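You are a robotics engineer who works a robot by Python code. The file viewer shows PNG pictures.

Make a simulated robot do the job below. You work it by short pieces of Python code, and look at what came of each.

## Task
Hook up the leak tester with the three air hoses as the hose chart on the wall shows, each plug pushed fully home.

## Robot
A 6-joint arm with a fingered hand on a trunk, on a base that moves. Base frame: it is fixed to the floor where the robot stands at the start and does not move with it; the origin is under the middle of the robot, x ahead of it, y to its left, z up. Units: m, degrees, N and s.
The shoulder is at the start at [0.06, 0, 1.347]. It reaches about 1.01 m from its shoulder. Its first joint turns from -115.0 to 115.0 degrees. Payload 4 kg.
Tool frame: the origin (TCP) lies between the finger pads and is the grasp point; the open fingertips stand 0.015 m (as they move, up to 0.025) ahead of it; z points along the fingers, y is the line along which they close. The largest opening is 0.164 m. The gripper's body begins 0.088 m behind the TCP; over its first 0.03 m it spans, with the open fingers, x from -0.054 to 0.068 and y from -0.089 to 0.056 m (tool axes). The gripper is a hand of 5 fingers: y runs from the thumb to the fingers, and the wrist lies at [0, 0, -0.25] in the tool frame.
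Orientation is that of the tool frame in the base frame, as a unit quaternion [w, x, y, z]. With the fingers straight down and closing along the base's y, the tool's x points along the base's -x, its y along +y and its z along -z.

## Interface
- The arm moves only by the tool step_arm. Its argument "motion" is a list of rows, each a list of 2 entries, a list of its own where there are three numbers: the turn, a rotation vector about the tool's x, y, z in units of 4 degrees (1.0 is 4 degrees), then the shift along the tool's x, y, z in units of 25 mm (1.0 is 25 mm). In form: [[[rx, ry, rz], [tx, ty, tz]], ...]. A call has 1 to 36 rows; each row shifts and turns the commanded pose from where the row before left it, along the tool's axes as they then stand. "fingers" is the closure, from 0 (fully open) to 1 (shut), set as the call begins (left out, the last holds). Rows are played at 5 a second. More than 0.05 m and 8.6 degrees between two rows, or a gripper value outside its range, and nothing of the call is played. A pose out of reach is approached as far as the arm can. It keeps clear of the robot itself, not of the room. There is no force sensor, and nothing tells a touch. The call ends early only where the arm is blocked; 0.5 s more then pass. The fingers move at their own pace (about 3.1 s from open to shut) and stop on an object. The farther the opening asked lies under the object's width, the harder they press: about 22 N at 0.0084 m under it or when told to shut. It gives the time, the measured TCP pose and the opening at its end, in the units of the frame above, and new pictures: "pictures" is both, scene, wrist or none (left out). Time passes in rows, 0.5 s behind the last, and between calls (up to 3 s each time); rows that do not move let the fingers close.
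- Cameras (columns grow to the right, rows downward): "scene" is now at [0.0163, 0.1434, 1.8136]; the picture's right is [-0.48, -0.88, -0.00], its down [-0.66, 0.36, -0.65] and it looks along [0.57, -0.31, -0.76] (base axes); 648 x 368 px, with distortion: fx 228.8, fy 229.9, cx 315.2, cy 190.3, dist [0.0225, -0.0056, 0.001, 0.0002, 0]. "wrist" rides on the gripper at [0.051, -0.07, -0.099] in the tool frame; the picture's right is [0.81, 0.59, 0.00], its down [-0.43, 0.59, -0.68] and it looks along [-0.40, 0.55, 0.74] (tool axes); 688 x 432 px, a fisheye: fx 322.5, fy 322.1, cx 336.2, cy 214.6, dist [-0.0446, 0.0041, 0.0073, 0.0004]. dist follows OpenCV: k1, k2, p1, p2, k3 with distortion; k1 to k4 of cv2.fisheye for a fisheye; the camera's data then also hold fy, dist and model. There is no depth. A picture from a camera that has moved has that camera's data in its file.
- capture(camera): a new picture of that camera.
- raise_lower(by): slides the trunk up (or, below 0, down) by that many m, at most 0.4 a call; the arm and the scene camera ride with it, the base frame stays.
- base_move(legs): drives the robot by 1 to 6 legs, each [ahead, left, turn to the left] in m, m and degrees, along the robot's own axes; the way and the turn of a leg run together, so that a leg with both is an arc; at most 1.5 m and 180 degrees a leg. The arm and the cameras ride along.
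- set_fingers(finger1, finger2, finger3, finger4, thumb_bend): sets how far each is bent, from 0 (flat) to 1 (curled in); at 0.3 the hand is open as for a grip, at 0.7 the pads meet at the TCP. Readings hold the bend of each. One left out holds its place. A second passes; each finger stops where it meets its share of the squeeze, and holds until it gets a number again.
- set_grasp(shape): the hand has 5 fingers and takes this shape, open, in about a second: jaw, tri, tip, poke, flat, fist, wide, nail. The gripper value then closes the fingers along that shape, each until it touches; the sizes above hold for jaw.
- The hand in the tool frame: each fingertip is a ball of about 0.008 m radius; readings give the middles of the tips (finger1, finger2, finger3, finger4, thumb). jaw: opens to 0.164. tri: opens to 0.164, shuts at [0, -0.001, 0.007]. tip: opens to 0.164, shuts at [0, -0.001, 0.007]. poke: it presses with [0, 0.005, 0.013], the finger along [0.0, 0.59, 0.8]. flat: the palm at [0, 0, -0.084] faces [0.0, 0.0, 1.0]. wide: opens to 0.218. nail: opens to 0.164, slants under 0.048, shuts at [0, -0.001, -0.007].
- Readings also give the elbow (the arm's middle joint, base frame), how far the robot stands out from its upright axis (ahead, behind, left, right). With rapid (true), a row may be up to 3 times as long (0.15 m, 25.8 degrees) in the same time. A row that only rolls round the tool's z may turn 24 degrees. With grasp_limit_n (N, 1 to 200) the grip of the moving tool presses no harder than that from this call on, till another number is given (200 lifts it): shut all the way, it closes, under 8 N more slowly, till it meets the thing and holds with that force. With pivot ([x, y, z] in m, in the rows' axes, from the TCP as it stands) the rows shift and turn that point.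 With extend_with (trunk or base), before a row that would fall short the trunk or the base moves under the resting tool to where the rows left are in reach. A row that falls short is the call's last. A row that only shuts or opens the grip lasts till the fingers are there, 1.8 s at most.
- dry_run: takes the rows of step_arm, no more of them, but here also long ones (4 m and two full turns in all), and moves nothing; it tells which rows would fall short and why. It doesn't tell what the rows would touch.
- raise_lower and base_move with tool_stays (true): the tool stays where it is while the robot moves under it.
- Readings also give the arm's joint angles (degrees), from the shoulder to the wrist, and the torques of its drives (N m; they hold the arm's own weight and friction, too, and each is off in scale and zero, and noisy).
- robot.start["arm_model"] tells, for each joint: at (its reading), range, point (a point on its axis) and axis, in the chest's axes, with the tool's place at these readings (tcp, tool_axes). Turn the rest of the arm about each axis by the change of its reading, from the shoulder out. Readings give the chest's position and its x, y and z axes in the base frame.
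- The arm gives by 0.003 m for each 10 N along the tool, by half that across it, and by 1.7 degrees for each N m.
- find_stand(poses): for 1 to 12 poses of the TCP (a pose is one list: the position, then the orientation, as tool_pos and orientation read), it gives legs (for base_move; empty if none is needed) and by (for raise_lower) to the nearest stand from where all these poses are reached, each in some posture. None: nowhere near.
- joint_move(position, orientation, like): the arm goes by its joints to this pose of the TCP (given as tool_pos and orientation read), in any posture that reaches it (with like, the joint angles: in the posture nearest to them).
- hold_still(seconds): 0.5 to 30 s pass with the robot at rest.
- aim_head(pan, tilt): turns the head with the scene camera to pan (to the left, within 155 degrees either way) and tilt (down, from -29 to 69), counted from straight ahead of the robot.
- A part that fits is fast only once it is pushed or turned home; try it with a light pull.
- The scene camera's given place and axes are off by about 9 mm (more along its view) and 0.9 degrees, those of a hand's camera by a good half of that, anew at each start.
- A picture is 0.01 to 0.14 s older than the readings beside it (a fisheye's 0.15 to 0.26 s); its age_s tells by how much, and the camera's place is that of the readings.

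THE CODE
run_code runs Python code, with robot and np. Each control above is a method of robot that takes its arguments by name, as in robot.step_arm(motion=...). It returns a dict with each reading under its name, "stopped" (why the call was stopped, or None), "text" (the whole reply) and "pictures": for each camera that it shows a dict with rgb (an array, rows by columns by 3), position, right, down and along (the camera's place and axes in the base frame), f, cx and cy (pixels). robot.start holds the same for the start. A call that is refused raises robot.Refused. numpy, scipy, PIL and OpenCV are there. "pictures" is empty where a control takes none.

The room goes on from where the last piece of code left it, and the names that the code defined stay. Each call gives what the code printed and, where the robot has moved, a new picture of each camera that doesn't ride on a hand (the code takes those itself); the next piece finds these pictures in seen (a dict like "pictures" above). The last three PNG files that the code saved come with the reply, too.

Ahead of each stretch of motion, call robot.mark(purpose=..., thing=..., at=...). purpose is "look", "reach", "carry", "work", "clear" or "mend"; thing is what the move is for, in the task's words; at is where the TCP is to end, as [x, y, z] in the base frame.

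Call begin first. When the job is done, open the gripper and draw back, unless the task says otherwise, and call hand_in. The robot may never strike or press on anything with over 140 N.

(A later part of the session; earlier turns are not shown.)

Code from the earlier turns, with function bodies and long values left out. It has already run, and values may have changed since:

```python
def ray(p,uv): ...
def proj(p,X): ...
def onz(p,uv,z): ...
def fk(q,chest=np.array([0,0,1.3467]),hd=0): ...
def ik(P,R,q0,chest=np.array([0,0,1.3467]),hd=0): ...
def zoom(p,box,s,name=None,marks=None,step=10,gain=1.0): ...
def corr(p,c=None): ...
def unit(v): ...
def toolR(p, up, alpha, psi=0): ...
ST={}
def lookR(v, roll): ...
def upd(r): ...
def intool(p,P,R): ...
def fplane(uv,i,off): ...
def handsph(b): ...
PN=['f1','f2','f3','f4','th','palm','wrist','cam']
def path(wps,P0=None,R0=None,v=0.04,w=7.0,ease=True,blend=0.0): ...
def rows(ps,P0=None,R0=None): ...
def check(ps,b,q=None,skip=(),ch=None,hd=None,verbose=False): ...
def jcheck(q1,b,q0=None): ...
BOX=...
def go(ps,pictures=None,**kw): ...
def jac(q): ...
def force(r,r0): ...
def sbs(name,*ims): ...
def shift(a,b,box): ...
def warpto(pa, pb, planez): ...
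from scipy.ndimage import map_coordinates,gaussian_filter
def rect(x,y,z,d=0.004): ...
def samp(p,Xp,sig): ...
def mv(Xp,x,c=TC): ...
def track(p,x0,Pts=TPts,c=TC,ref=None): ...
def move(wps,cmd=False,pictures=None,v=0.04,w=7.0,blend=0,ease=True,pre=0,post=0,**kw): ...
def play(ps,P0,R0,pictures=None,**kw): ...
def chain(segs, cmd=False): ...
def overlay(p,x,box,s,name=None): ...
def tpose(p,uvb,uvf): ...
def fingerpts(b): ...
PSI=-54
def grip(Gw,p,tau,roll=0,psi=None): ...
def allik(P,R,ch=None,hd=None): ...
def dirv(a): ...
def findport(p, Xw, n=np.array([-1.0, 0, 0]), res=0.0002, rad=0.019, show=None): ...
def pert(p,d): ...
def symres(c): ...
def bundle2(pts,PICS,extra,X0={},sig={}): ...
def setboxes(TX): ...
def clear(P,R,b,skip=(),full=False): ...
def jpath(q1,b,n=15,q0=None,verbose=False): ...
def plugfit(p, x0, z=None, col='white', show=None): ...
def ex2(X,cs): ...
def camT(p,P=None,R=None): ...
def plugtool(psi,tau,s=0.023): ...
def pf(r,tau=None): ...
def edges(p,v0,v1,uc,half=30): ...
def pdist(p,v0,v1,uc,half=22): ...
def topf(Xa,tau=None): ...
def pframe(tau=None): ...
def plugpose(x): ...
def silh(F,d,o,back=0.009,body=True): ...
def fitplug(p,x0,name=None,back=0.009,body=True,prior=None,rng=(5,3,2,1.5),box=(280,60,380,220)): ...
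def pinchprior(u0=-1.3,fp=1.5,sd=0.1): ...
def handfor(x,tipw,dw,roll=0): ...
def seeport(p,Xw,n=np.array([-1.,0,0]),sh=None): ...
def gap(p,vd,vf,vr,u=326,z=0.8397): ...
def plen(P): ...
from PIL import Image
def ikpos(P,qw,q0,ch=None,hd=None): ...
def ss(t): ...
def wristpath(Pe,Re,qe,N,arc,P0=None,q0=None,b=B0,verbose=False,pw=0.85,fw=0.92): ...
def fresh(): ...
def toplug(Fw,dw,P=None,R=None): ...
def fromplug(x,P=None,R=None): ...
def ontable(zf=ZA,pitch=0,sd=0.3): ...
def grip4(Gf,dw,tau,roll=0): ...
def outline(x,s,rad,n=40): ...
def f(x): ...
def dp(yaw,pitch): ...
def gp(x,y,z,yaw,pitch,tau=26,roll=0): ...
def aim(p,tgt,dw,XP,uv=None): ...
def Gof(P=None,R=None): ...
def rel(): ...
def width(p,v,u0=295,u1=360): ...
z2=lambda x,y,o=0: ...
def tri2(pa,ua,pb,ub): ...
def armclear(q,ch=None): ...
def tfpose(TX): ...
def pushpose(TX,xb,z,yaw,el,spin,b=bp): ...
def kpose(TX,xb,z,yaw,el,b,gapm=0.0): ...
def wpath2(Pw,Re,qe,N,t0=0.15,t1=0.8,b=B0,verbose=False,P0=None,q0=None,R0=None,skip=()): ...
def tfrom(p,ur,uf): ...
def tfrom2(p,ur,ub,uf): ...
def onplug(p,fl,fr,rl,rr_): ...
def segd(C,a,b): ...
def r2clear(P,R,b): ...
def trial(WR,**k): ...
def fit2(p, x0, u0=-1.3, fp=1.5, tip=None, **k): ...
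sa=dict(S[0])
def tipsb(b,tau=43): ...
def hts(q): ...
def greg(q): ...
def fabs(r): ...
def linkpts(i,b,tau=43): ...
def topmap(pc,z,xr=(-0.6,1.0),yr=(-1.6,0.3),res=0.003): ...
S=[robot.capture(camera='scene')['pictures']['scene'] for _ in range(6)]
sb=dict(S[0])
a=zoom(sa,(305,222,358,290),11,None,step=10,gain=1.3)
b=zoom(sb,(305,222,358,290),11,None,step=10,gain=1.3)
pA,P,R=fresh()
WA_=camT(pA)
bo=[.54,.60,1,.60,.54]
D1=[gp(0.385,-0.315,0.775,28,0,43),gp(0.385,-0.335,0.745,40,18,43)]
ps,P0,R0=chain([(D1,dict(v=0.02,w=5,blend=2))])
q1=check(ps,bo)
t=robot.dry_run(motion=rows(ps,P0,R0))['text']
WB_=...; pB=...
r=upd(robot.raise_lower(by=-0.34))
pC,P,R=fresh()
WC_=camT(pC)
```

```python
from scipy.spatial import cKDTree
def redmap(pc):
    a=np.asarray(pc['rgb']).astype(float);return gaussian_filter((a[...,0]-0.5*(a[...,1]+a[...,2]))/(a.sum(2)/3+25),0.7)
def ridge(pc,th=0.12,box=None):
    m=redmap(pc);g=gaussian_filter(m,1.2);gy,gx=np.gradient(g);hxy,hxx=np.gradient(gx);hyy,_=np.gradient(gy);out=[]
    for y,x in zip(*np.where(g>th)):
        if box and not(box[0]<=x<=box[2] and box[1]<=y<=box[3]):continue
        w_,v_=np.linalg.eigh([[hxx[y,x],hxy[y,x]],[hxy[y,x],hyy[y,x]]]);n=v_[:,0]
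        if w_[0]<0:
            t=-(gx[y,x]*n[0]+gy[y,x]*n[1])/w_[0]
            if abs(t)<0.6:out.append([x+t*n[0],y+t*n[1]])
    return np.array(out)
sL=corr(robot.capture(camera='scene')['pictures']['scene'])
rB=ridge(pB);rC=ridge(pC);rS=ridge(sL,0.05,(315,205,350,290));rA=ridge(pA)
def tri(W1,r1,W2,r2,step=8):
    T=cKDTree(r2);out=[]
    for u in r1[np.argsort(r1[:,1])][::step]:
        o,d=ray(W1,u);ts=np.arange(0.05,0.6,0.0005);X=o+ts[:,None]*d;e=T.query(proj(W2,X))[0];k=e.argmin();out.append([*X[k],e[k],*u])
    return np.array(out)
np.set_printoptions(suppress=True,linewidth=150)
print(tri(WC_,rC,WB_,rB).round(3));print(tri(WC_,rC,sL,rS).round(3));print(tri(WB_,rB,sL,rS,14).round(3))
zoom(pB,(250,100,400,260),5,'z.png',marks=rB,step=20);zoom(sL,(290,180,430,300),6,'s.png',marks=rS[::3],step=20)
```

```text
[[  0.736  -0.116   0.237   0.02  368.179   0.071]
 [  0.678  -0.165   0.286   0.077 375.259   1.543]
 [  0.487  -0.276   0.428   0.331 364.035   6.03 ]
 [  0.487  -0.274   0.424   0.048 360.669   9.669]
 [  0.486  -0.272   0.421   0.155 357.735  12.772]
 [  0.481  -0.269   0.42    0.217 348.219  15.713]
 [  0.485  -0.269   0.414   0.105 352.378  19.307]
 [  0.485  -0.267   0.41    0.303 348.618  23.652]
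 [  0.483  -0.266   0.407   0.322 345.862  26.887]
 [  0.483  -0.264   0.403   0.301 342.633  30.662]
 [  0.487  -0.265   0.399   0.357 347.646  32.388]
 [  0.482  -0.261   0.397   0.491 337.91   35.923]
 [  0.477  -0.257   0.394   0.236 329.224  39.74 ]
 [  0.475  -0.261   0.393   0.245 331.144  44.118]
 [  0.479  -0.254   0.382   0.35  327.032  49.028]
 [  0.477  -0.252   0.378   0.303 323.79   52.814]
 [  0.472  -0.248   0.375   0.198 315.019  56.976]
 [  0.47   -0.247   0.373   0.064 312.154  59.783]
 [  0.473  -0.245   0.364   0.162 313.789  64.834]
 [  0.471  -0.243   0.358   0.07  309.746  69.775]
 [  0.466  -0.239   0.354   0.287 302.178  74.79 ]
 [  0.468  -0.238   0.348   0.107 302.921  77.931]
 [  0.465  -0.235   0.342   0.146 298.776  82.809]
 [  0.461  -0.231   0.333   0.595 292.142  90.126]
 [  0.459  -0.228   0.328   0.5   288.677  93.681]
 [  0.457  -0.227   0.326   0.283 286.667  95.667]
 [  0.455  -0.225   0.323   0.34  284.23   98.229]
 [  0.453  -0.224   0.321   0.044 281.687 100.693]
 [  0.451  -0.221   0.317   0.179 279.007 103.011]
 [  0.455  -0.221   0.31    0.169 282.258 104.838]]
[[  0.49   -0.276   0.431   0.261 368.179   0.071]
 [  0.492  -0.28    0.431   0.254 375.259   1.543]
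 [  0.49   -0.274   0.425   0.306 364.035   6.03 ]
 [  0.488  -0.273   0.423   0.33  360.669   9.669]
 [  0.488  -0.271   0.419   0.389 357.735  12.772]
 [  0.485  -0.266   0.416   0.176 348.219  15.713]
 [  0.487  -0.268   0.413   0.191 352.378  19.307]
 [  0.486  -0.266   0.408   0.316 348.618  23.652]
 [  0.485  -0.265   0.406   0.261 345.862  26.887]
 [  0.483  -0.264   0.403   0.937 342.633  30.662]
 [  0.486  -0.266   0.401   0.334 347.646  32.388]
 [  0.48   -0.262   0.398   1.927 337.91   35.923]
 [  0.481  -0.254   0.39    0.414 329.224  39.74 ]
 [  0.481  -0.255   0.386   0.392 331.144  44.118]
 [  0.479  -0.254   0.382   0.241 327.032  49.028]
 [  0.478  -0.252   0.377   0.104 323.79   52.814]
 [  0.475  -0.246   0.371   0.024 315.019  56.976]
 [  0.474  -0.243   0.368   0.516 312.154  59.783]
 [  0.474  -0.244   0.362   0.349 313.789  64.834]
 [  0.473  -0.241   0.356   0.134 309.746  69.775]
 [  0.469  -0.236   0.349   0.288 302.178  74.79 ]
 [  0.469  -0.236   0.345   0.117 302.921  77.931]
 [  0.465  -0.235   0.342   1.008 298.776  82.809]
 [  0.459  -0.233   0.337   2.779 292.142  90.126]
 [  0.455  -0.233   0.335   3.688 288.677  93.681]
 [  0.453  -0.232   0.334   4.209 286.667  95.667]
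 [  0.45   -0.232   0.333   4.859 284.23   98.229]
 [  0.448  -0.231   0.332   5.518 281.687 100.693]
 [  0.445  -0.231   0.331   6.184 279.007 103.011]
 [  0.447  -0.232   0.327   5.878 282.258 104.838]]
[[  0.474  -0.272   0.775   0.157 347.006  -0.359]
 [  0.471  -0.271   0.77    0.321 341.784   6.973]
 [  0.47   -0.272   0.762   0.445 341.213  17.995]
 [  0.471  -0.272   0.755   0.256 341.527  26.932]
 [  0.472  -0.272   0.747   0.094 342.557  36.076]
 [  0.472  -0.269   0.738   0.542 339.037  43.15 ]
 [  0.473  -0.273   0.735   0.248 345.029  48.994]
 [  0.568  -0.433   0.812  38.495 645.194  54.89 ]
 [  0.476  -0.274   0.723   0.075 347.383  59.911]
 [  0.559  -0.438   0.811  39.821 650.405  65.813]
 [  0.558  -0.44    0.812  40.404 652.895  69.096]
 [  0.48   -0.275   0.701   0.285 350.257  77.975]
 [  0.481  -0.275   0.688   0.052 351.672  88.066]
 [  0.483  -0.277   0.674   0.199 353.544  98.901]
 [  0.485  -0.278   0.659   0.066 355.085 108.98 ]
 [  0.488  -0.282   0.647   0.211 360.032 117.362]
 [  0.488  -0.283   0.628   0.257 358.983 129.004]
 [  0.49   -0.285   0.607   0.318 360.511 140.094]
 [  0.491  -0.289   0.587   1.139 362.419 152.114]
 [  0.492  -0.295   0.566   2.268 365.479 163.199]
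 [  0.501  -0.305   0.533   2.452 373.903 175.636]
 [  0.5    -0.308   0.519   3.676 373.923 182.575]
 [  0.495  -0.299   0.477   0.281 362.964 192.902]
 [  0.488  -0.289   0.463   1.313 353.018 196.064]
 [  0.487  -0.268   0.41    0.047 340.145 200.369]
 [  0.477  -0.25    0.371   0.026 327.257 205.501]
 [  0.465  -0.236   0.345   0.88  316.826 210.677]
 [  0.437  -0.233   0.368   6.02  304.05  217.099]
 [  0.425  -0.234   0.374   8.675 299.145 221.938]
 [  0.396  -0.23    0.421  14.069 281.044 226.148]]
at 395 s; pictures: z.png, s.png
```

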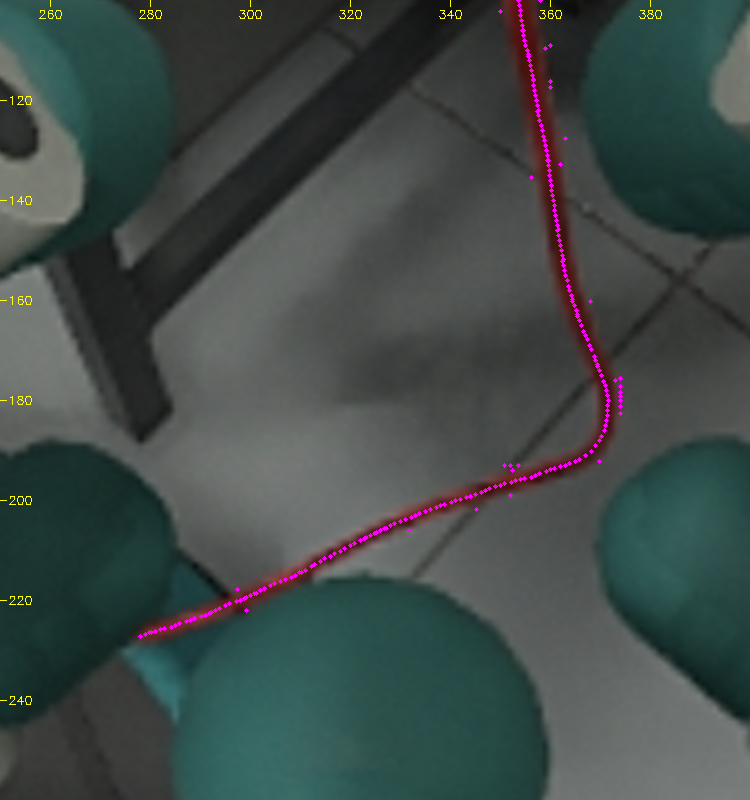

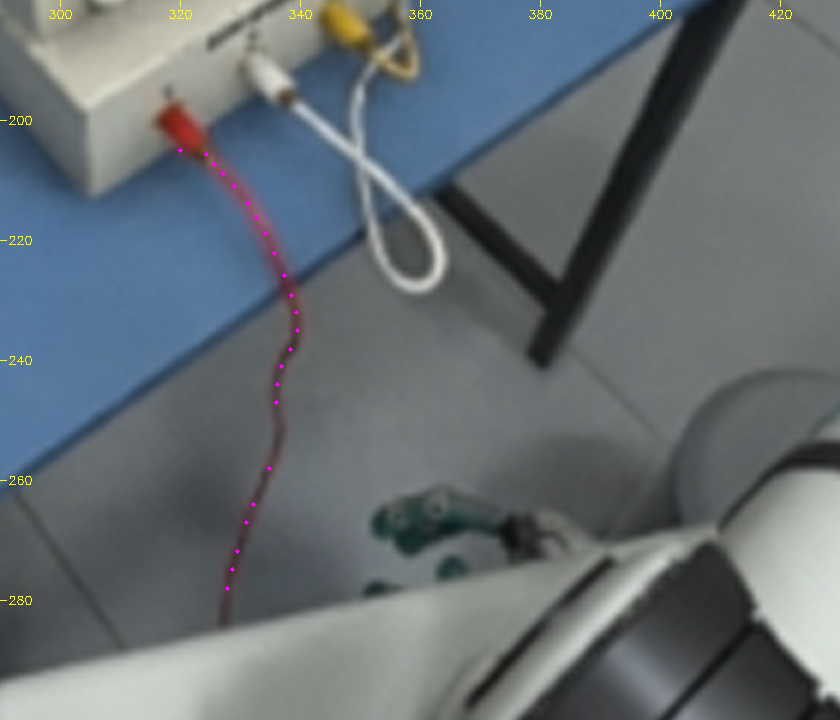

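```python
def hosegrip(X,h,psi,lean=27):
    h=unit(h);lr=unit(np.cross(dirv(psi),h));n=np.cross(h,lr);a=np.radians(lean);f=n*np.cos(a)+h*np.sin(a);u=h*np.cos(a)-n*np.sin(a)
    R=toolR(f,u,90-43,PSI);G,_=plugtool(PSI,43);return np.array(X)-R@G,R,n,lr
T1=tri(WC_,rC,WB_,rB,1);T1=T1[(T1[:,2]>0.315)&(T1[:,2]<0.385)&(T1[:,3]<0.6)]
c=T1[:,:3].mean(0);h=np.linalg.svd(T1[:,:3]-c)[2][0];h*=np.sign(h[2]);XH=c+h*(0.345-c[2])/h[2];print(XH,h)
BOX['base']=([-0.13,-0.43,0],[0.435,0.13,0.25])
for psi in(10,20,30,40):
    Pq,Rq,n,lr=hosegrip(XH,h,psi);q,e=ik(Pq,Rq,ST['q'],ST['ch'],ST['hd'])
    print(psi,q.round(0),round(e,1),clear(Pq,Rq,bo,full=True),'tilt',np.degrees(np.arccos(-Rq[2,2])).round(0),fk(q,ST['ch'],ST['hd'])[2][[3,5]].round(2).tolist(),robot.dry_run(motion=rows([(Pq-0.04*n+0.015*lr,Rq),(Pq,Rq)]))['text'].split('\n')[0][:220])
```

```text
[ 0.4642 -0.2359  0.345 ] [ 0.3475 -0.4104  0.8431]
10 [ 42. 108.   0.  97.  99.  60. -31.] 0.0 {} tilt 59.0 [[0.33, -0.47, 0.86], [0.27, -0.34, 0.48]] every row is in reach
20 [ 43. 109.   0.  91.  85.  60. -24.] 0.0 {} tilt 64.0 [[0.32, -0.47, 0.85], [0.28, -0.38, 0.46]] every row is in reach
30 [ 43. 111.   0.  84.  74.  64. -17.] 0.0 {} tilt 69.0 [[0.32, -0.46, 0.84], [0.3, -0.4, 0.44]] every row is in reach
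40 [ 42. 114.   0.  76.  65.  69. -11.] 0.0 {} tilt 73.0 [[0.32, -0.45, 0.83], [0.31, -0.43, 0.42]] every row is in reach
at 395 s; pictures: scene
```

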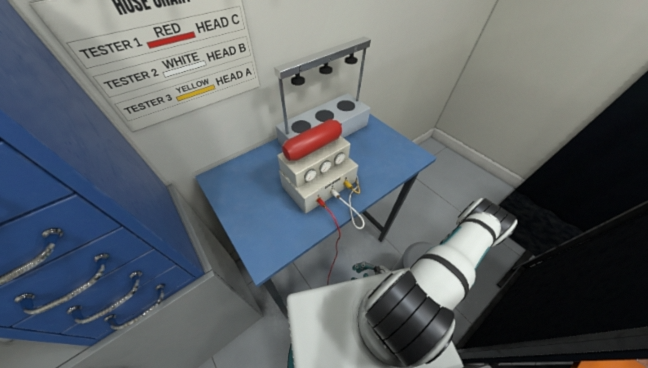

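```python
HP=np.array([[0.474,-0.272,0.775],[0.49,-0.285,0.607],[0.5,-0.305,0.52],[0.495,-0.297,0.477],[0.487,-0.274,0.424],[0.477,-0.252,0.378],[0.464,-0.236,0.345],[0.453,-0.222,0.317],[0.39,-0.16,0.255]])
HPd=np.vstack([np.linspace(HP[i],HP[i+1],20) for i in range(len(HP)-1)])
def hclear(P,R,b):
    S=handsph(b);C=S[:,:3]@R.T+P;d=cKDTree(HPd).query(C)[0]-S[:,3]-0.0025;k=d.argmin();return round(d[k],4),PN[int(S[k,4])]
Pq,Rq,n,lr=hosegrip(XH,h,20)
print([hclear(Pq-n*x,Rq,bo) for x in(0.06,0.045,0.03,0.015,0)])
ps,P0,R0=chain([([(Pq-0.07*n+0.02*lr+[0,0,0.01],Rq),(Pq-0.045*n+0.003*lr,Rq)],dict(v=0.02,w=5,blend=1))]);check(ps,bo);print([hclear(a,b,bo) for a,b in ps])
if min(hclear(a,b,bo)[0] for a,b in ps)>0.005:
    robot.mark(purpose='mend',thing='pinch the hanging red hose low down',at=[float(x) for x in Pq])
    r=play(ps+[ps[-1]],P0,R0,pictures='wrist',grasp_limit_n=16)
    pD,P,R=fresh();print(P-ST['P']);ST['P']=(P+ST['P'])/2;WD_=camT(pD);rD=ridge(pD);zoom(pD,(0,0,688,432),1.5,'w.png',step=50,gain=1.3,marks=rD[::4])
```

```text
[(np.float64(0.0405), 'th'), (np.float64(0.0281), 'th'), (np.float64(0.018), 'th'), (np.float64(0.0135), 'th'), (np.float64(0.0151), 'th')]
n 10 ikerr 0.0 dq 4 qend [ 55. 108.   0.  91.  73.  57. -22.] clear (0.0731, 'base', 'f2', 9)
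[(np.float64(0.081), 'f1'), (np.float64(0.0777), 'f1'), (np.float64(0.0739), 'f1'), (np.float64(0.0703), 'f1'), (np.float64(0.0656), 'th'), (np.float64(0.0587), 'th'), (np.float64(0.0518), 'th'), (np.float64(0.0427), 'th'), (np.float64(0.033), 'th'), (np.float64(0.0263), 'th')]
t 397.9 stop None P [ 0.4237 -0.26    0.3566] err mm [ 0.4  2.4 -0.8] deg [0.2 0.1 0.3] q [ 54.5 108.    0.   91.4  73.5  56.9 -21.9] 
   tq [0.64, -16.93, -0.35, 2.79, -0.49, 1.19, -0.23] bend [0.54, 0.6, 1.0, 0.6, 0.54] w 0.0325
[-0.0001 -0.0003  0.0005]
at 398 s; pictures: scene, w.png
```

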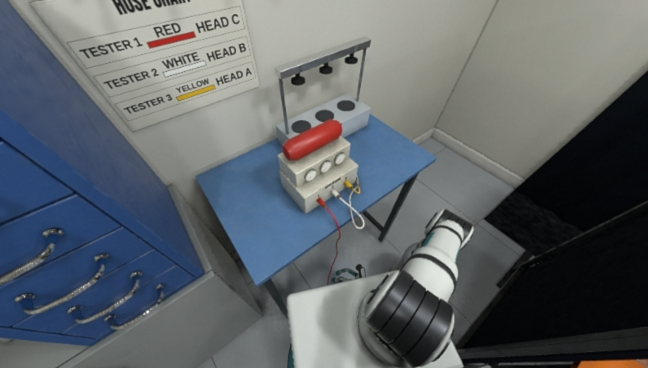

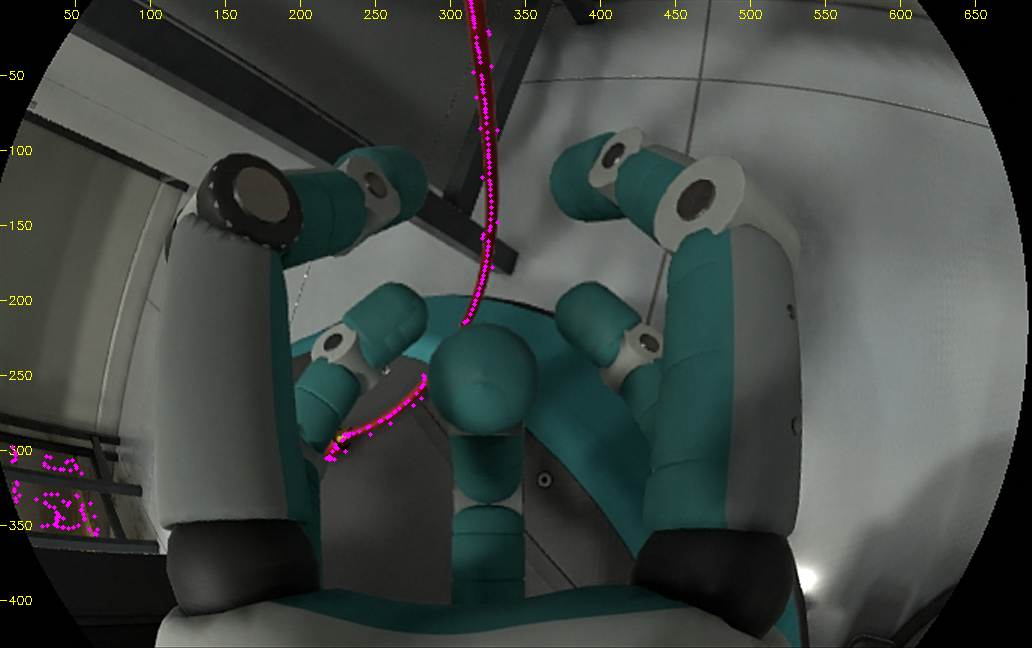

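```python
def rowc(pc,v0,v1,u0,u1):
    m=redmap(pc);out=[]
    for v in range(v0,v1):
        a=m[v,u0:u1];mx=a.max()
        if mx>0.2:
            w_=np.clip(a/(0.5*mx),0,1)*(a>0.25*mx);out.append([u0+(w_@np.arange(len(a)))/w_.sum(),v,(a>0.5*mx).sum()])
    return np.array(out)
def dens(c):
    t=np.linspace(0,len(c)-1,len(c)*6);return np.c_[np.interp(t,range(len(c)),c[:,0]),np.interp(t,range(len(c)),c[:,1])]
cD=rowc(pD,2,213,295,345);cC=rowc(pC,2,101,270,390)
T2=tri(WD_,cD[:,:2],WC_,dens(cC),10);print(T2.round(4));T3=tri(WD_,cD[:,:2],WB_,rB,20);print(T3.round(4))
T2=tri(WD_,cD[:,:2],WC_,dens(cC),1);T2=T2[(T2[:,2]>0.322)&(T2[:,2]<0.37)&(T2[:,3]<0.4)]
c=T2[:,:3].mean(0);h2=np.linalg.svd(T2[:,:3]-c)[2][0];h2*=np.sign(h2[2]);XH2=c+h2*(0.345-c[2])/h2[2];print(XH2,h2,(XH2-XH)@n,(XH2-XH)@lr)
```

```text
[[  0.4858  -0.2665   0.4092   0.1008 315.5626   2.    ]
 [  0.4848  -0.2647   0.405    0.0954 317.292   12.    ]
 [  0.4842  -0.2622   0.4003   0.0171 318.5006  22.    ]
 [  0.4836  -0.2596   0.3952   0.0906 319.8983  32.    ]
 [  0.4825  -0.2573   0.3903   0.0486 321.0105  42.    ]
 [  0.4806  -0.2556   0.386    0.0742 321.9951  52.    ]
 [  0.4793  -0.253    0.3808   0.0744 323.0181  62.    ]
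 [  0.478   -0.2504   0.3751   0.0317 324.333   72.    ]
 [  0.4762  -0.2479   0.3698   0.0873 324.9655  82.    ]
 [  0.4743  -0.2453   0.3641   0.1056 325.8154  92.    ]
 [  0.4716  -0.2433   0.3591   0.0326 326.3213 102.    ]
 [  0.4685  -0.2415   0.3546   0.0698 326.4822 112.    ]
 [  0.4663  -0.2382   0.3478   0.0174 327.0448 122.    ]
 [  0.4641  -0.234    0.3399   0.0678 327.4718 132.    ]
 [  0.4606  -0.2316   0.3343   0.0571 327.375  142.    ]
 [  0.457   -0.2281   0.3278   0.0647 326.5314 152.    ]
 [  0.4527  -0.2256   0.3224   0.6017 325.8733 162.    ]
 [  0.4421  -0.24     0.3394   4.781  324.0767 172.    ]
 [  0.4338  -0.2519   0.3533   8.627  322.3827 182.    ]
 [  0.4269  -0.2619   0.366   11.6429 319.4585 192.    ]
 [  0.4213  -0.2701   0.3766  14.2238 316.137  202.    ]
 [  0.4166  -0.2769   0.386   16.0867 311.5434 212.    ]]
[[  0.4851  -0.2671   0.4097   0.1055 315.5626   2.    ]
 [  0.4833  -0.2632   0.401    0.1014 318.5006  22.    ]
 [  0.4811  -0.2588   0.3917   0.0771 321.0105  42.    ]
 [  0.4788  -0.2536   0.3814   0.4153 323.0181  62.    ]
 [  0.4755  -0.2488   0.3708   0.216  324.9655  82.    ]
 [  0.4714  -0.2436   0.3595   0.4094 326.3213 102.    ]
 [  0.4666  -0.2376   0.3471   0.1479 327.0448 122.    ]
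 [  0.461   -0.2307   0.3332   0.6066 327.375  142.    ]
 [  0.4534  -0.2238   0.3202   0.1589 325.8733 162.    ]
 [  0.4442  -0.2149   0.3059   0.0718 322.3827 182.    ]
 [  0.4325  -0.2054   0.2934   0.3688 316.137  202.    ]]
[ 0.4651 -0.2365  0.345 ] [ 0.3707 -0.4013  0.8376] 0.0005721535255553814 0.0007491910885419802
at 398 s; pictures: none, as the robot has not moved
```

```python
Pq,Rq,n,lr=hosegrip(XH2,unit(h+h2),20);Pq=Pq+0.0003*n
r=move([(Pq,Rq)],v=0.009,post=1,pictures='wrist')
pE,P,R=fresh();ST['P']=(P+ST['P'])/2;print('hose rel. to grasp point n,l mm',((XH2-Gof())@np.array([n,lr]).T*1000).round(1));zoom(pE,(250,100,410,240),6,'z.png',step=20,gain=1.4)
e=(XH2-Gof())@np.array([n,lr]).T
if abs(e[0])<0.0025 and abs(e[1])<0.003:
    r=upd(robot.set_fingers(finger2=0.715,finger4=0.715));pf(r,43)
    p,P,R=fresh();zoom(p,(250,100,410,240),6,'p.png',step=20,gain=1.4)
```

```text
t 400.0 stop None P [ 0.4636 -0.2425  0.3536] err mm [-0.2 -1.2  1.9] deg [-0.  -0.2 -0.1] q [ 43.  108.6   0.   91.4  85.2  60.  -23.5] 
   tq [0.74, -15.95, -0.2, 2.75, -0.41, 1.16, -0.22] bend [0.54, 0.6, 1.0, 0.6, 0.54] w 0.0325
hose rel. to grasp point n,l mm [ 0.8 -0.4]
bend [0.54, 0.66, 1.0, 0.65, 0.54] sep 30.6 | f,l,u mm: f2 [ 1.8 15.1 -0.5] f4 [  0.3 -15.5  -0. ] f1 [28.  24.  26.2] th [ 27.6 -23.2  25.7]
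at 401 s; pictures: scene, z.png, p.png
```

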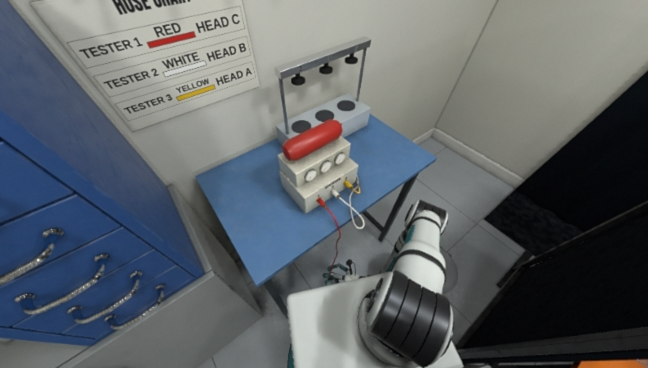

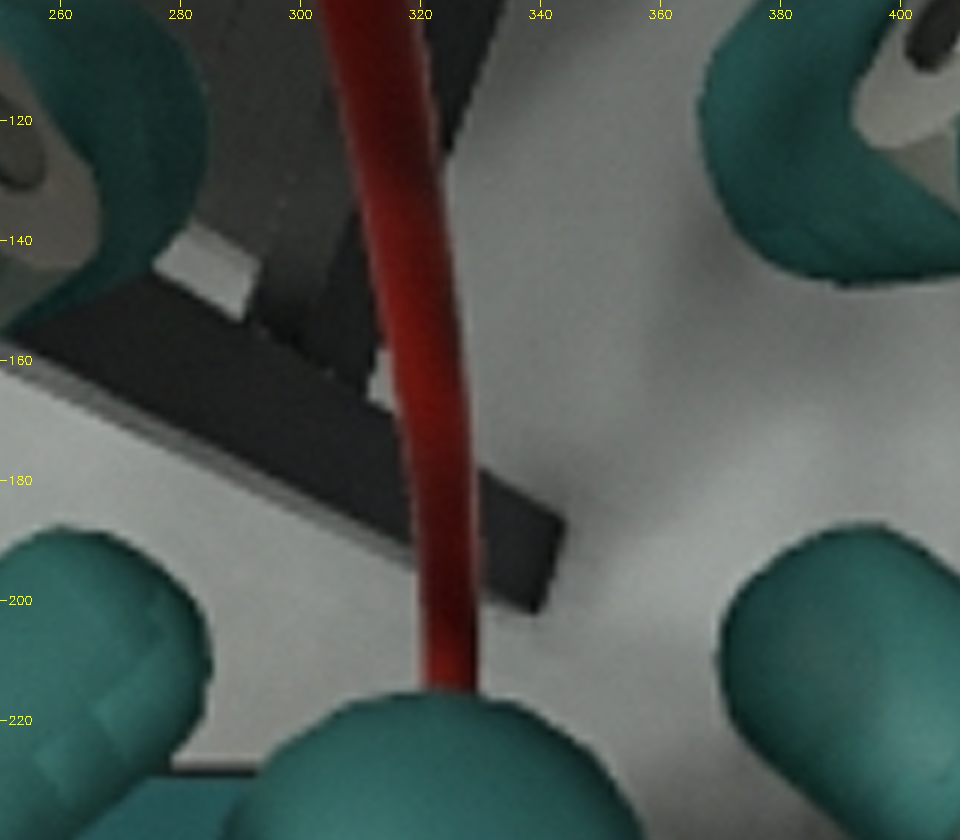

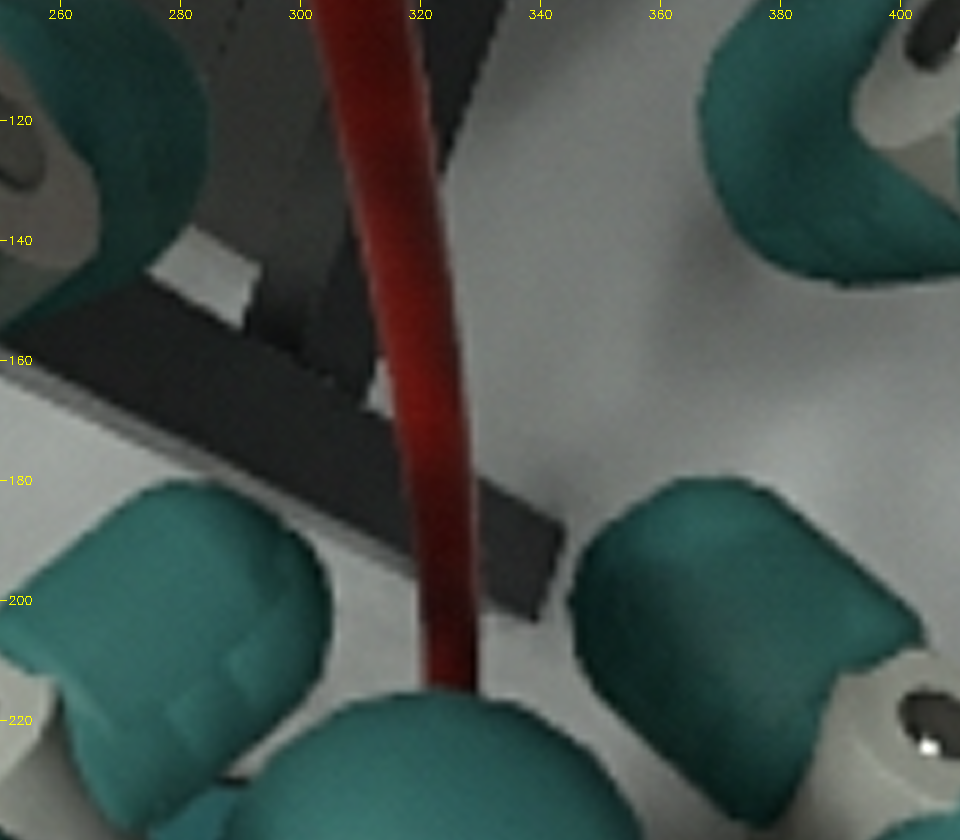

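```python
r=upd(robot.set_fingers(finger2=0.715,finger4=0.715));pf(r,43)
p,P,R=fresh();zoom(p,(270,130,390,240),8,'p.png',step=20,gain=1.4)
```

```text
bend [0.54, 0.7, 1.0, 0.69, 0.54] sep 18.2 | f,l,u mm: f2 [2.9 8.2 3.3] f4 [ 1.9 -9.9  0.9] f1 [28.  24.  26.2] th [ 27.6 -23.2  25.7]
at 403 s; pictures: scene, p.png
```

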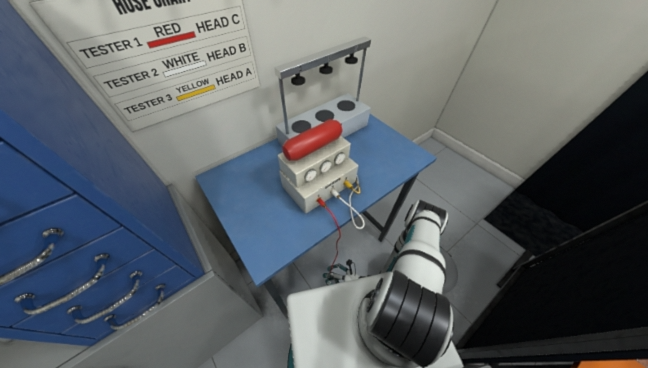

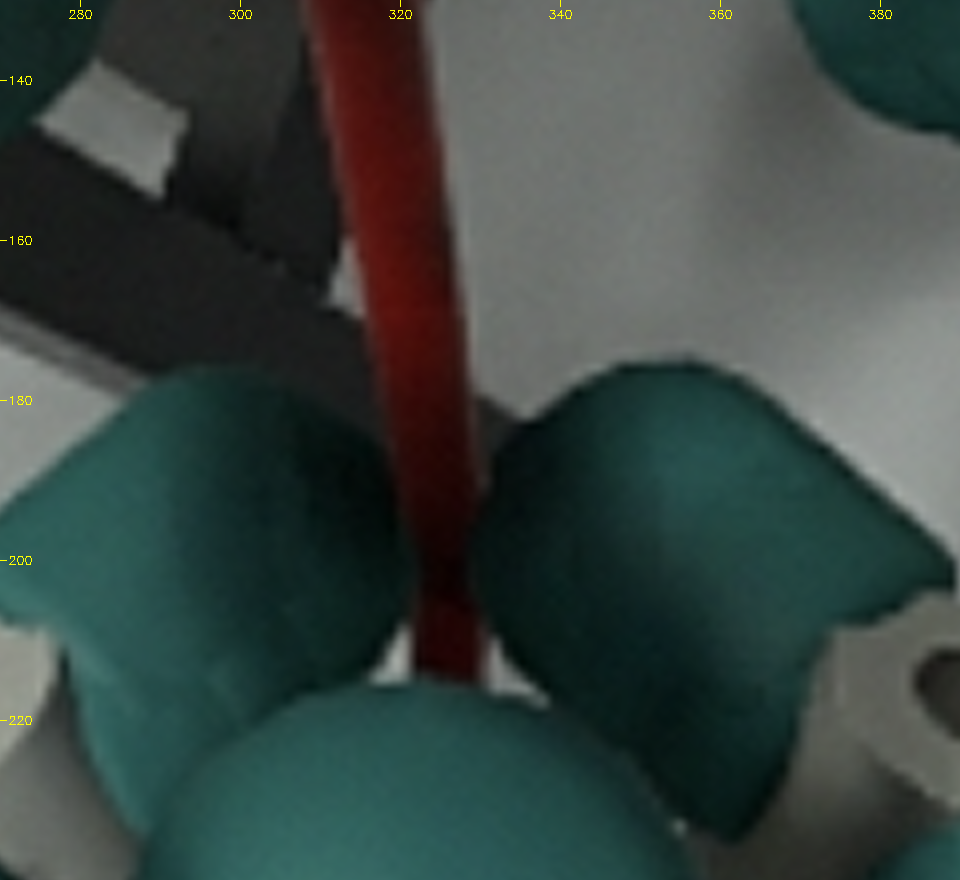

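```python
r=upd(robot.set_fingers(finger2=0.72,finger4=0.72));pf(r,43)
p,P,R=fresh();zoom(p,(270,130,390,240),8,'p.png',step=20,gain=1.4)
print(Gof(),ST['q'],ST['ch'])
```

```text
bend [0.54, 0.7, 1.0, 0.69, 0.54] sep 17.6 | f,l,u mm: f2 [2.9 8.2 3.3] f4 [ 2.3 -9.4  1.9] f1 [28.  24.  26.2] th [ 27.6 -23.2  25.7]
[ 0.4648 -0.2376  0.3468] [ 43.1 108.6   0.   91.4  85.1  60.  -23.5] [ 0.1504 -0.1479  1.0062]
at 404 s; pictures: scene, p.png
```

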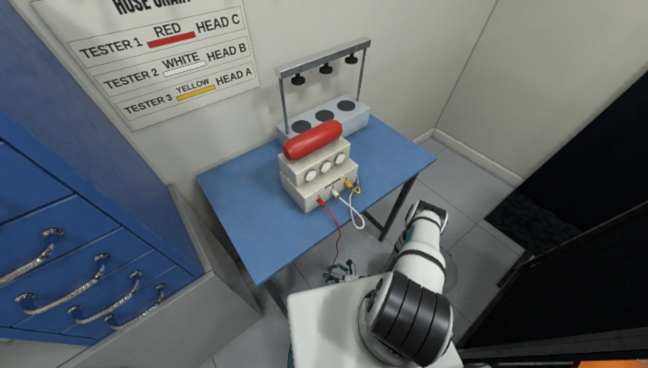

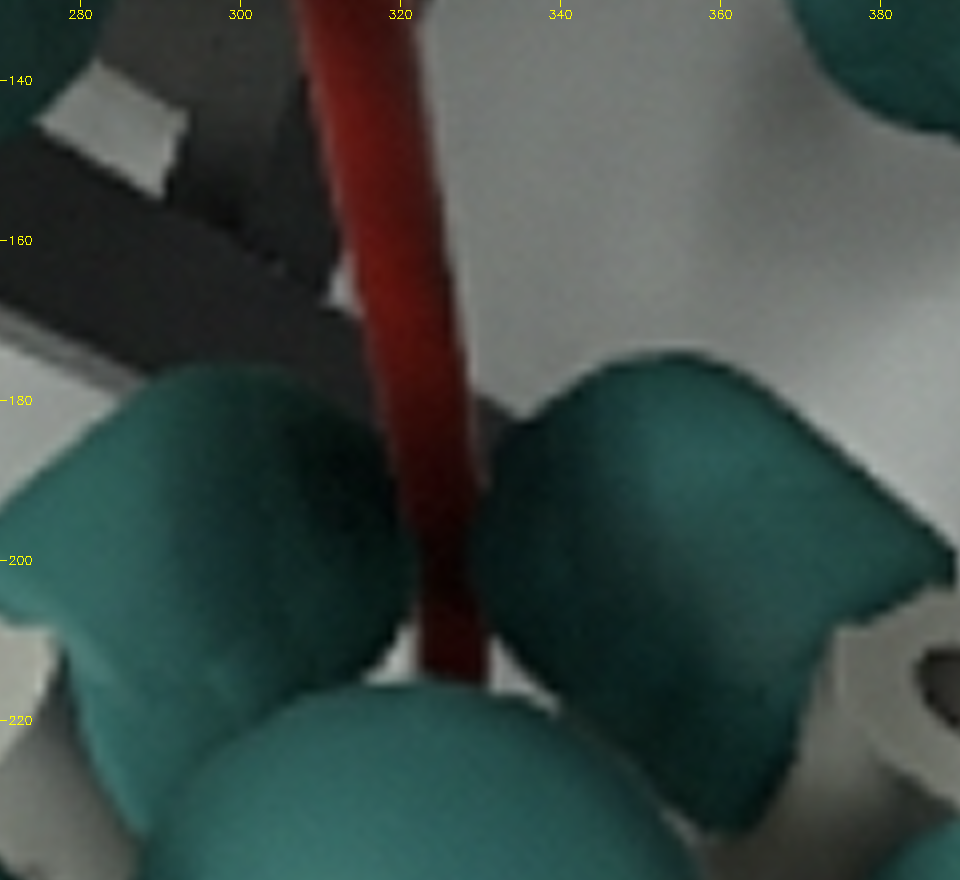

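```python
bp=[.54,.70,1,.70,.54];DZ=0.40;ch2=ST['ch']+[0,0,DZ]
U1=[gp(0.435,-0.262,0.385,20,5,43,20),gp(0.372,-0.32,0.43,28,-8,43,5)]
U2=[gp(0.40,-0.305,0.92,25,-10,43),gp(0.44,-0.29,1.03,22,-14,43),gp(0.445,-0.30,1.13,22,-18,43),gp(0.50,-0.31,1.25,20,-22,43),gp(0.56,-0.44,1.24,20,-25,43),gp(0.70,-0.56,1.15,20,-25,43),gp(0.66,-0.62,1.02,30,-25,43),gp(0.55,-0.72,0.85,40,-25,43)]
q=ST['q']
for a,b in U1:
    q,e=ik(a,b,q,ST['ch'],ST['hd']);print(Gof(a,b).round(3),q.round(0),round(e,1),clear(a,b,bp))
print('ride',min((clear(U1[-1][0]+[0,0,dz],U1[-1][1],bp) for dz in np.arange(0,0.41,0.01)),key=lambda c:c[0]))
for a,b in U2:
    q,e=ik(a,b,q,ch2,ST['hd']);print(Gof(a,b).round(3),q.round(0),round(e,1),clear(a,b,bp),fk(q,ch2,ST['hd'])[2][[3,5]].round(2).tolist(),'s',np.linalg.norm(Gof(a,b)-[0.55,-0.271,0.839]).round(3))
print(robot.dry_run(motion=rows(U1+[(a-[0,0,DZ],b) for a,b in U2]))['text'][:500])
```

```text
[ 0.435 -0.262  0.385] [ 45.  95.   0. 108.  91.  48. -40.] 0.0 (0.1269, 'base', 'f2')
[ 0.372 -0.32   0.43 ] [ 53.  80.   0. 123. 102.  33. -68.] 0.0 (0.1733, 'table', 'cam')
ride (0.0093, 'wloop', 'f1')
[ 0.4   -0.305  0.92 ] [ 44.  65.   0. 140. 120.  39. -77.] 0.0 (0.0951, 'w2h', 'f1') [[0.32, -0.49, 1.52], [0.28, -0.36, 1.14]] s 0.174
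[ 0.44 -0.29  1.03] [ 30.  40.   0. 147. 102.  31. -38.] 25.8 (0.1593, 'tup', 'f1') [[0.35, -0.38, 1.65], [0.35, -0.37, 1.25]] s 0.221
[ 0.445 -0.3    1.13 ] [ 25.  16.   0. 147.  52.  32.  22.] 40.2 (0.1997, 'tank', 'f1') [[0.29, -0.27, 1.74], [0.39, -0.4, 1.36]] s 0.311
[ 0.5  -0.31  1.25] [ 13. -10.   0. 147.  30.  37.  63.] 5.6 (0.2576, 'tank', 'f1') [[0.18, -0.16, 1.76], [0.43, -0.35, 1.49]] s 0.416
[ 0.56 -0.44  1.24] [ 21.  10.   0. 126.  26.  40.  59.] 0.0 (0.2275, 'tank', 'f1') [[0.27, -0.24, 1.75], [0.49, -0.47, 1.49]] s 0.435
[ 0.7  -0.56  1.15] [19. 43.  0. 90. 24. 42. 62.] 0.0 (0.1038, 'bar', 'f1') [[0.4, -0.36, 1.64], [0.63, -0.59, 1.4]] s 0.45
[ 0.66 -0.62  1.02] [26. 61.  0. 78. 27. 42. 42.] 0.0 (0.1193, 'bar', 'cam') [[0.41, -0.43, 1.54], [0.6, -0.66, 1.27]] s 0.408
[ 0.55 -0.72  0.85] [39. 92.  0. 44. 23. 51. 24.] 0.0 (0.0441, 'table', 'f2') [[0.36, -0.49, 1.36], [0.49, -0.77, 1.1]] s 0.449
would fall short: row 4, 5, 6, 7 (row 4: joint 3 at its end (1 is at the shoulder); short by 0.063 m and 3.0 degrees; another posture of the arm reaches the last pose; with extend_with the robot looks for a place from which the rows are in reach)
fingertips at the last pose, as now bent (base frame): [[0.595, -0.716, 0.46], [0.559, -0.725, 0.45], [0.557, -0.716, 0.506], [0.547, -0.712, 0.449], [0.563, -0.68, 0.459]]
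at 404 s; pictures: scene
```

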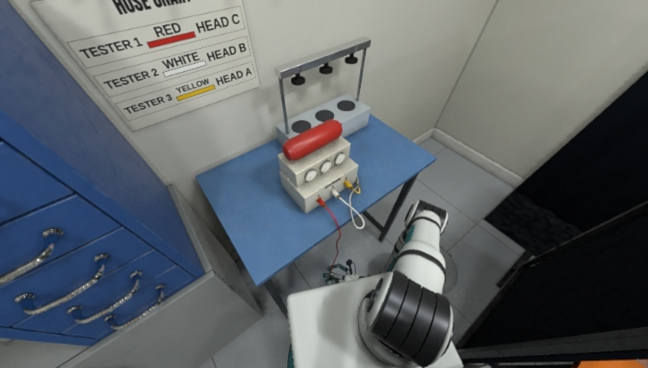

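```python
U1=[gp(0.435,-0.255,0.385,30,10,43,20),gp(0.365,-0.295,0.43,55,2,43,3)]
U2=[gp(0.38,-0.29,0.93,64,4,43),gp(0.395,-0.295,1.04,70,6,43),gp(0.405,-0.30,1.14,70,4,43),gp(0.47,-0.32,1.25,62,-5,43),gp(0.56,-0.45,1.24,55,-22,43),gp(0.70,-0.56,1.15,50,-33,43),gp(0.66,-0.62,1.02,50,-33,43),gp(0.55,-0.72,0.85,55,-33,43)]
q=ST['q']
for a,b in U1:
    q,e=ik(a,b,q,ST['ch'],ST['hd']);print(Gof(a,b).round(3),q.round(0),round(e,1),clear(a,b,bp))
print('ride',min((clear(U1[-1][0]+[0,0,dz],U1[-1][1],bp) for dz in np.arange(0,0.41,0.01)),key=lambda c:c[0]))
for a,b in U2:
    q,e=ik(a,b,q,ch2,ST['hd']);print(Gof(a,b).round(3),q.round(0),round(e,1),clear(a,b,bp),fk(q,ch2,ST['hd'])[2][[3,5]].round(2).tolist(),'s',np.linalg.norm(Gof(a,b)-[0.55,-0.271,0.839]).round(3))
print(robot.dry_run(motion=rows(U1+[(a-[0,0,DZ],b) for a,b in U2]))['text'][:500])
```

```text
[ 0.435 -0.255  0.385] [ 44.  96.   0. 102.  76.  50. -34.] 0.0 (0.1263, 'base', 'f2')
[ 0.365 -0.295  0.43 ] [ 51.  82.   0. 113.  61.  35. -51.] 0.0 (0.1726, 'bin', 'palm')
ride (0.0154, 'wloop', 'f1')
[ 0.38 -0.29  0.93] [ 46.  66.   0. 125.  53.  40. -48.] 0.0 (0.1159, 'w2h', 'f2') [[0.31, -0.49, 1.51], [0.3, -0.46, 1.11]] s 0.194
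[ 0.395 -0.295  1.04 ] [ 42.  47.   0. 132.  42.  49. -36.] 0.0 (0.2054, 'w2h', 'f2') [[0.31, -0.44, 1.62], [0.33, -0.47, 1.21]] s 0.255
[ 0.405 -0.3    1.14 ] [ 40.  27.   0. 139.  38.  57. -25.] 0.0 (0.2532, 'tank', 'f1') [[0.29, -0.35, 1.7], [0.34, -0.47, 1.32]] s 0.335
[ 0.47 -0.32  1.25] [ 31.   5.   0. 138.  38.  63.   1.] 0.0 (0.2827, 'tank', 'f2') [[0.24, -0.23, 1.75], [0.4, -0.46, 1.46]] s 0.422
[ 0.56 -0.45  1.24] [ 24.  18.   0. 116.  25.  55.  24.] 0.0 (0.2291, 'tank', 'f1') [[0.3, -0.28, 1.73], [0.51, -0.52, 1.48]] s 0.439
[ 0.7  -0.56  1.15] [16. 47.  0. 81. 12. 53. 45.] 0.0 (0.1008, 'bar', 'f1') [[0.42, -0.36, 1.62], [0.67, -0.59, 1.4]] s 0.45
[ 0.66 -0.62  1.02] [23. 63.  0. 73. 14. 47. 36.] 0.0 (0.119, 'bar', 'cam') [[0.43, -0.42, 1.53], [0.63, -0.65, 1.27]] s 0.408
[ 0.55 -0.72  0.85] [36. 90.  0. 45. 12. 50. 20.] 0.0 (0.0439, 'table', 'f2') [[0.38, -0.48, 1.36], [0.53, -0.75, 1.1]] s 0.449
every row is in reach
fingertips at the last pose, as now bent (base frame): [[0.593, -0.704, 0.455], [0.56, -0.723, 0.45], [0.56, -0.708, 0.505], [0.545, -0.713, 0.448], [0.553, -0.677, 0.454]]
at 404 s; pictures: scene
```

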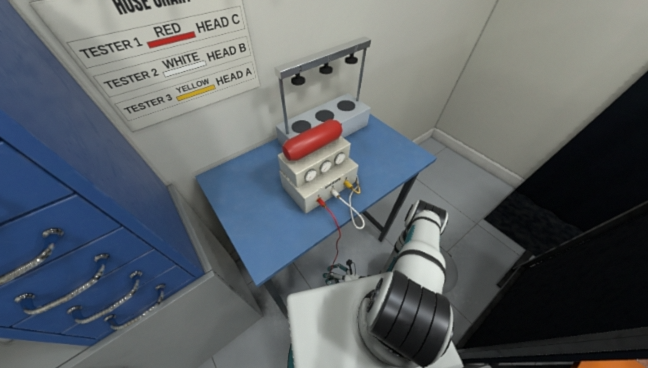

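```python
robot.mark(purpose='mend',thing='lift the red hose end back onto the table',at=[0.70,-0.56,1.16])
ps,P0,R0=chain([(U1,dict(v=0.01,w=3,blend=2))],cmd=True);check(ps,bp)
r=play(ps,P0,R0,pictures='wrist');pf(r,43)
p,P,R=fresh();zoom(p,(0,0,688,432),1.5,'w.png',step=50,gain=1.3)
```

```text
n 18 ikerr 0.0 dq 2 qend [ 51.  82.   0. 113.  61.  35. -51.] clear (0.0819, 'base', 'f2', 0)
t 407.7 stop None P [ 0.3635 -0.2977  0.4393] err mm [-1.2 -1.5  0.9] deg [ 0.2 -0.2 -0. ] q [ 51.5  82.4   0.  113.6  60.6  35.5 -51.7] 
   tq [-0.17, -18.75, -0.28, 2.42, -0.32, 1.05, -0.13] bend [0.54, 0.7, 1.0, 0.69, 0.54] w 0.0325
bend [0.54, 0.7, 1.0, 0.69, 0.54] sep 17.6 | f,l,u mm: f2 [2.9 8.2 3.3] f4 [ 2.3 -9.4  1.9] f1 [28.  24.  26.2] th [ 27.6 -23.2  25.7]
at 408 s; pictures: scene, w.png
```

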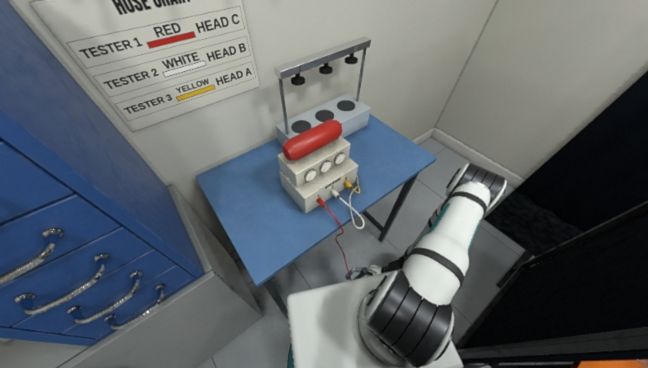

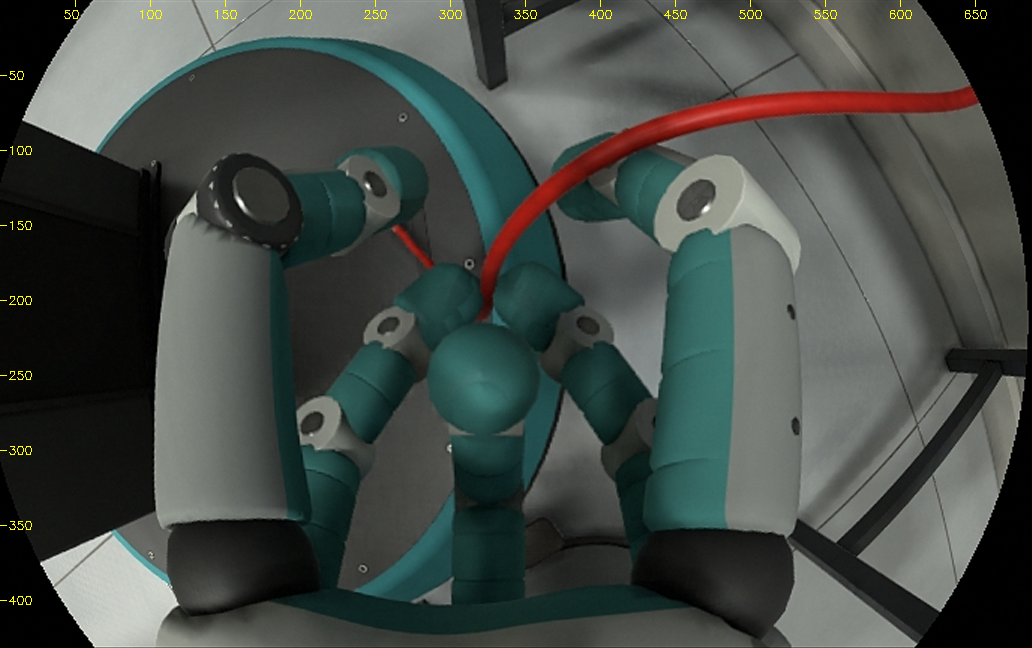

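```python
r=upd(robot.raise_lower(by=0.40));print(r['stopped'],r['time'],ST['P'],ST['ch']);pf(r,43)
p,P,R=fresh();ST['P']=(P+ST['P'])/2;zoom(p,(0,0,688,432),1.5,'w.png',step=50,gain=1.3)
s=robot.capture(camera='scene')['pictures']['scene'];zoom(s,(280,200,400,310),8,'s.png',step=10,gain=1.2)
```

```text
None 413.1 [ 0.3636 -0.2974  0.8384] [ 0.1509 -0.1486  1.4041]
bend [0.54, 0.7, 1.0, 0.69, 0.54] sep 17.6 | f,l,u mm: f2 [2.9 8.2 3.3] f4 [ 2.3 -9.4  1.9] f1 [28.  24.  26.2] th [ 27.6 -23.2  25.7]
at 414 s; pictures: scene, w.png, s.png
```

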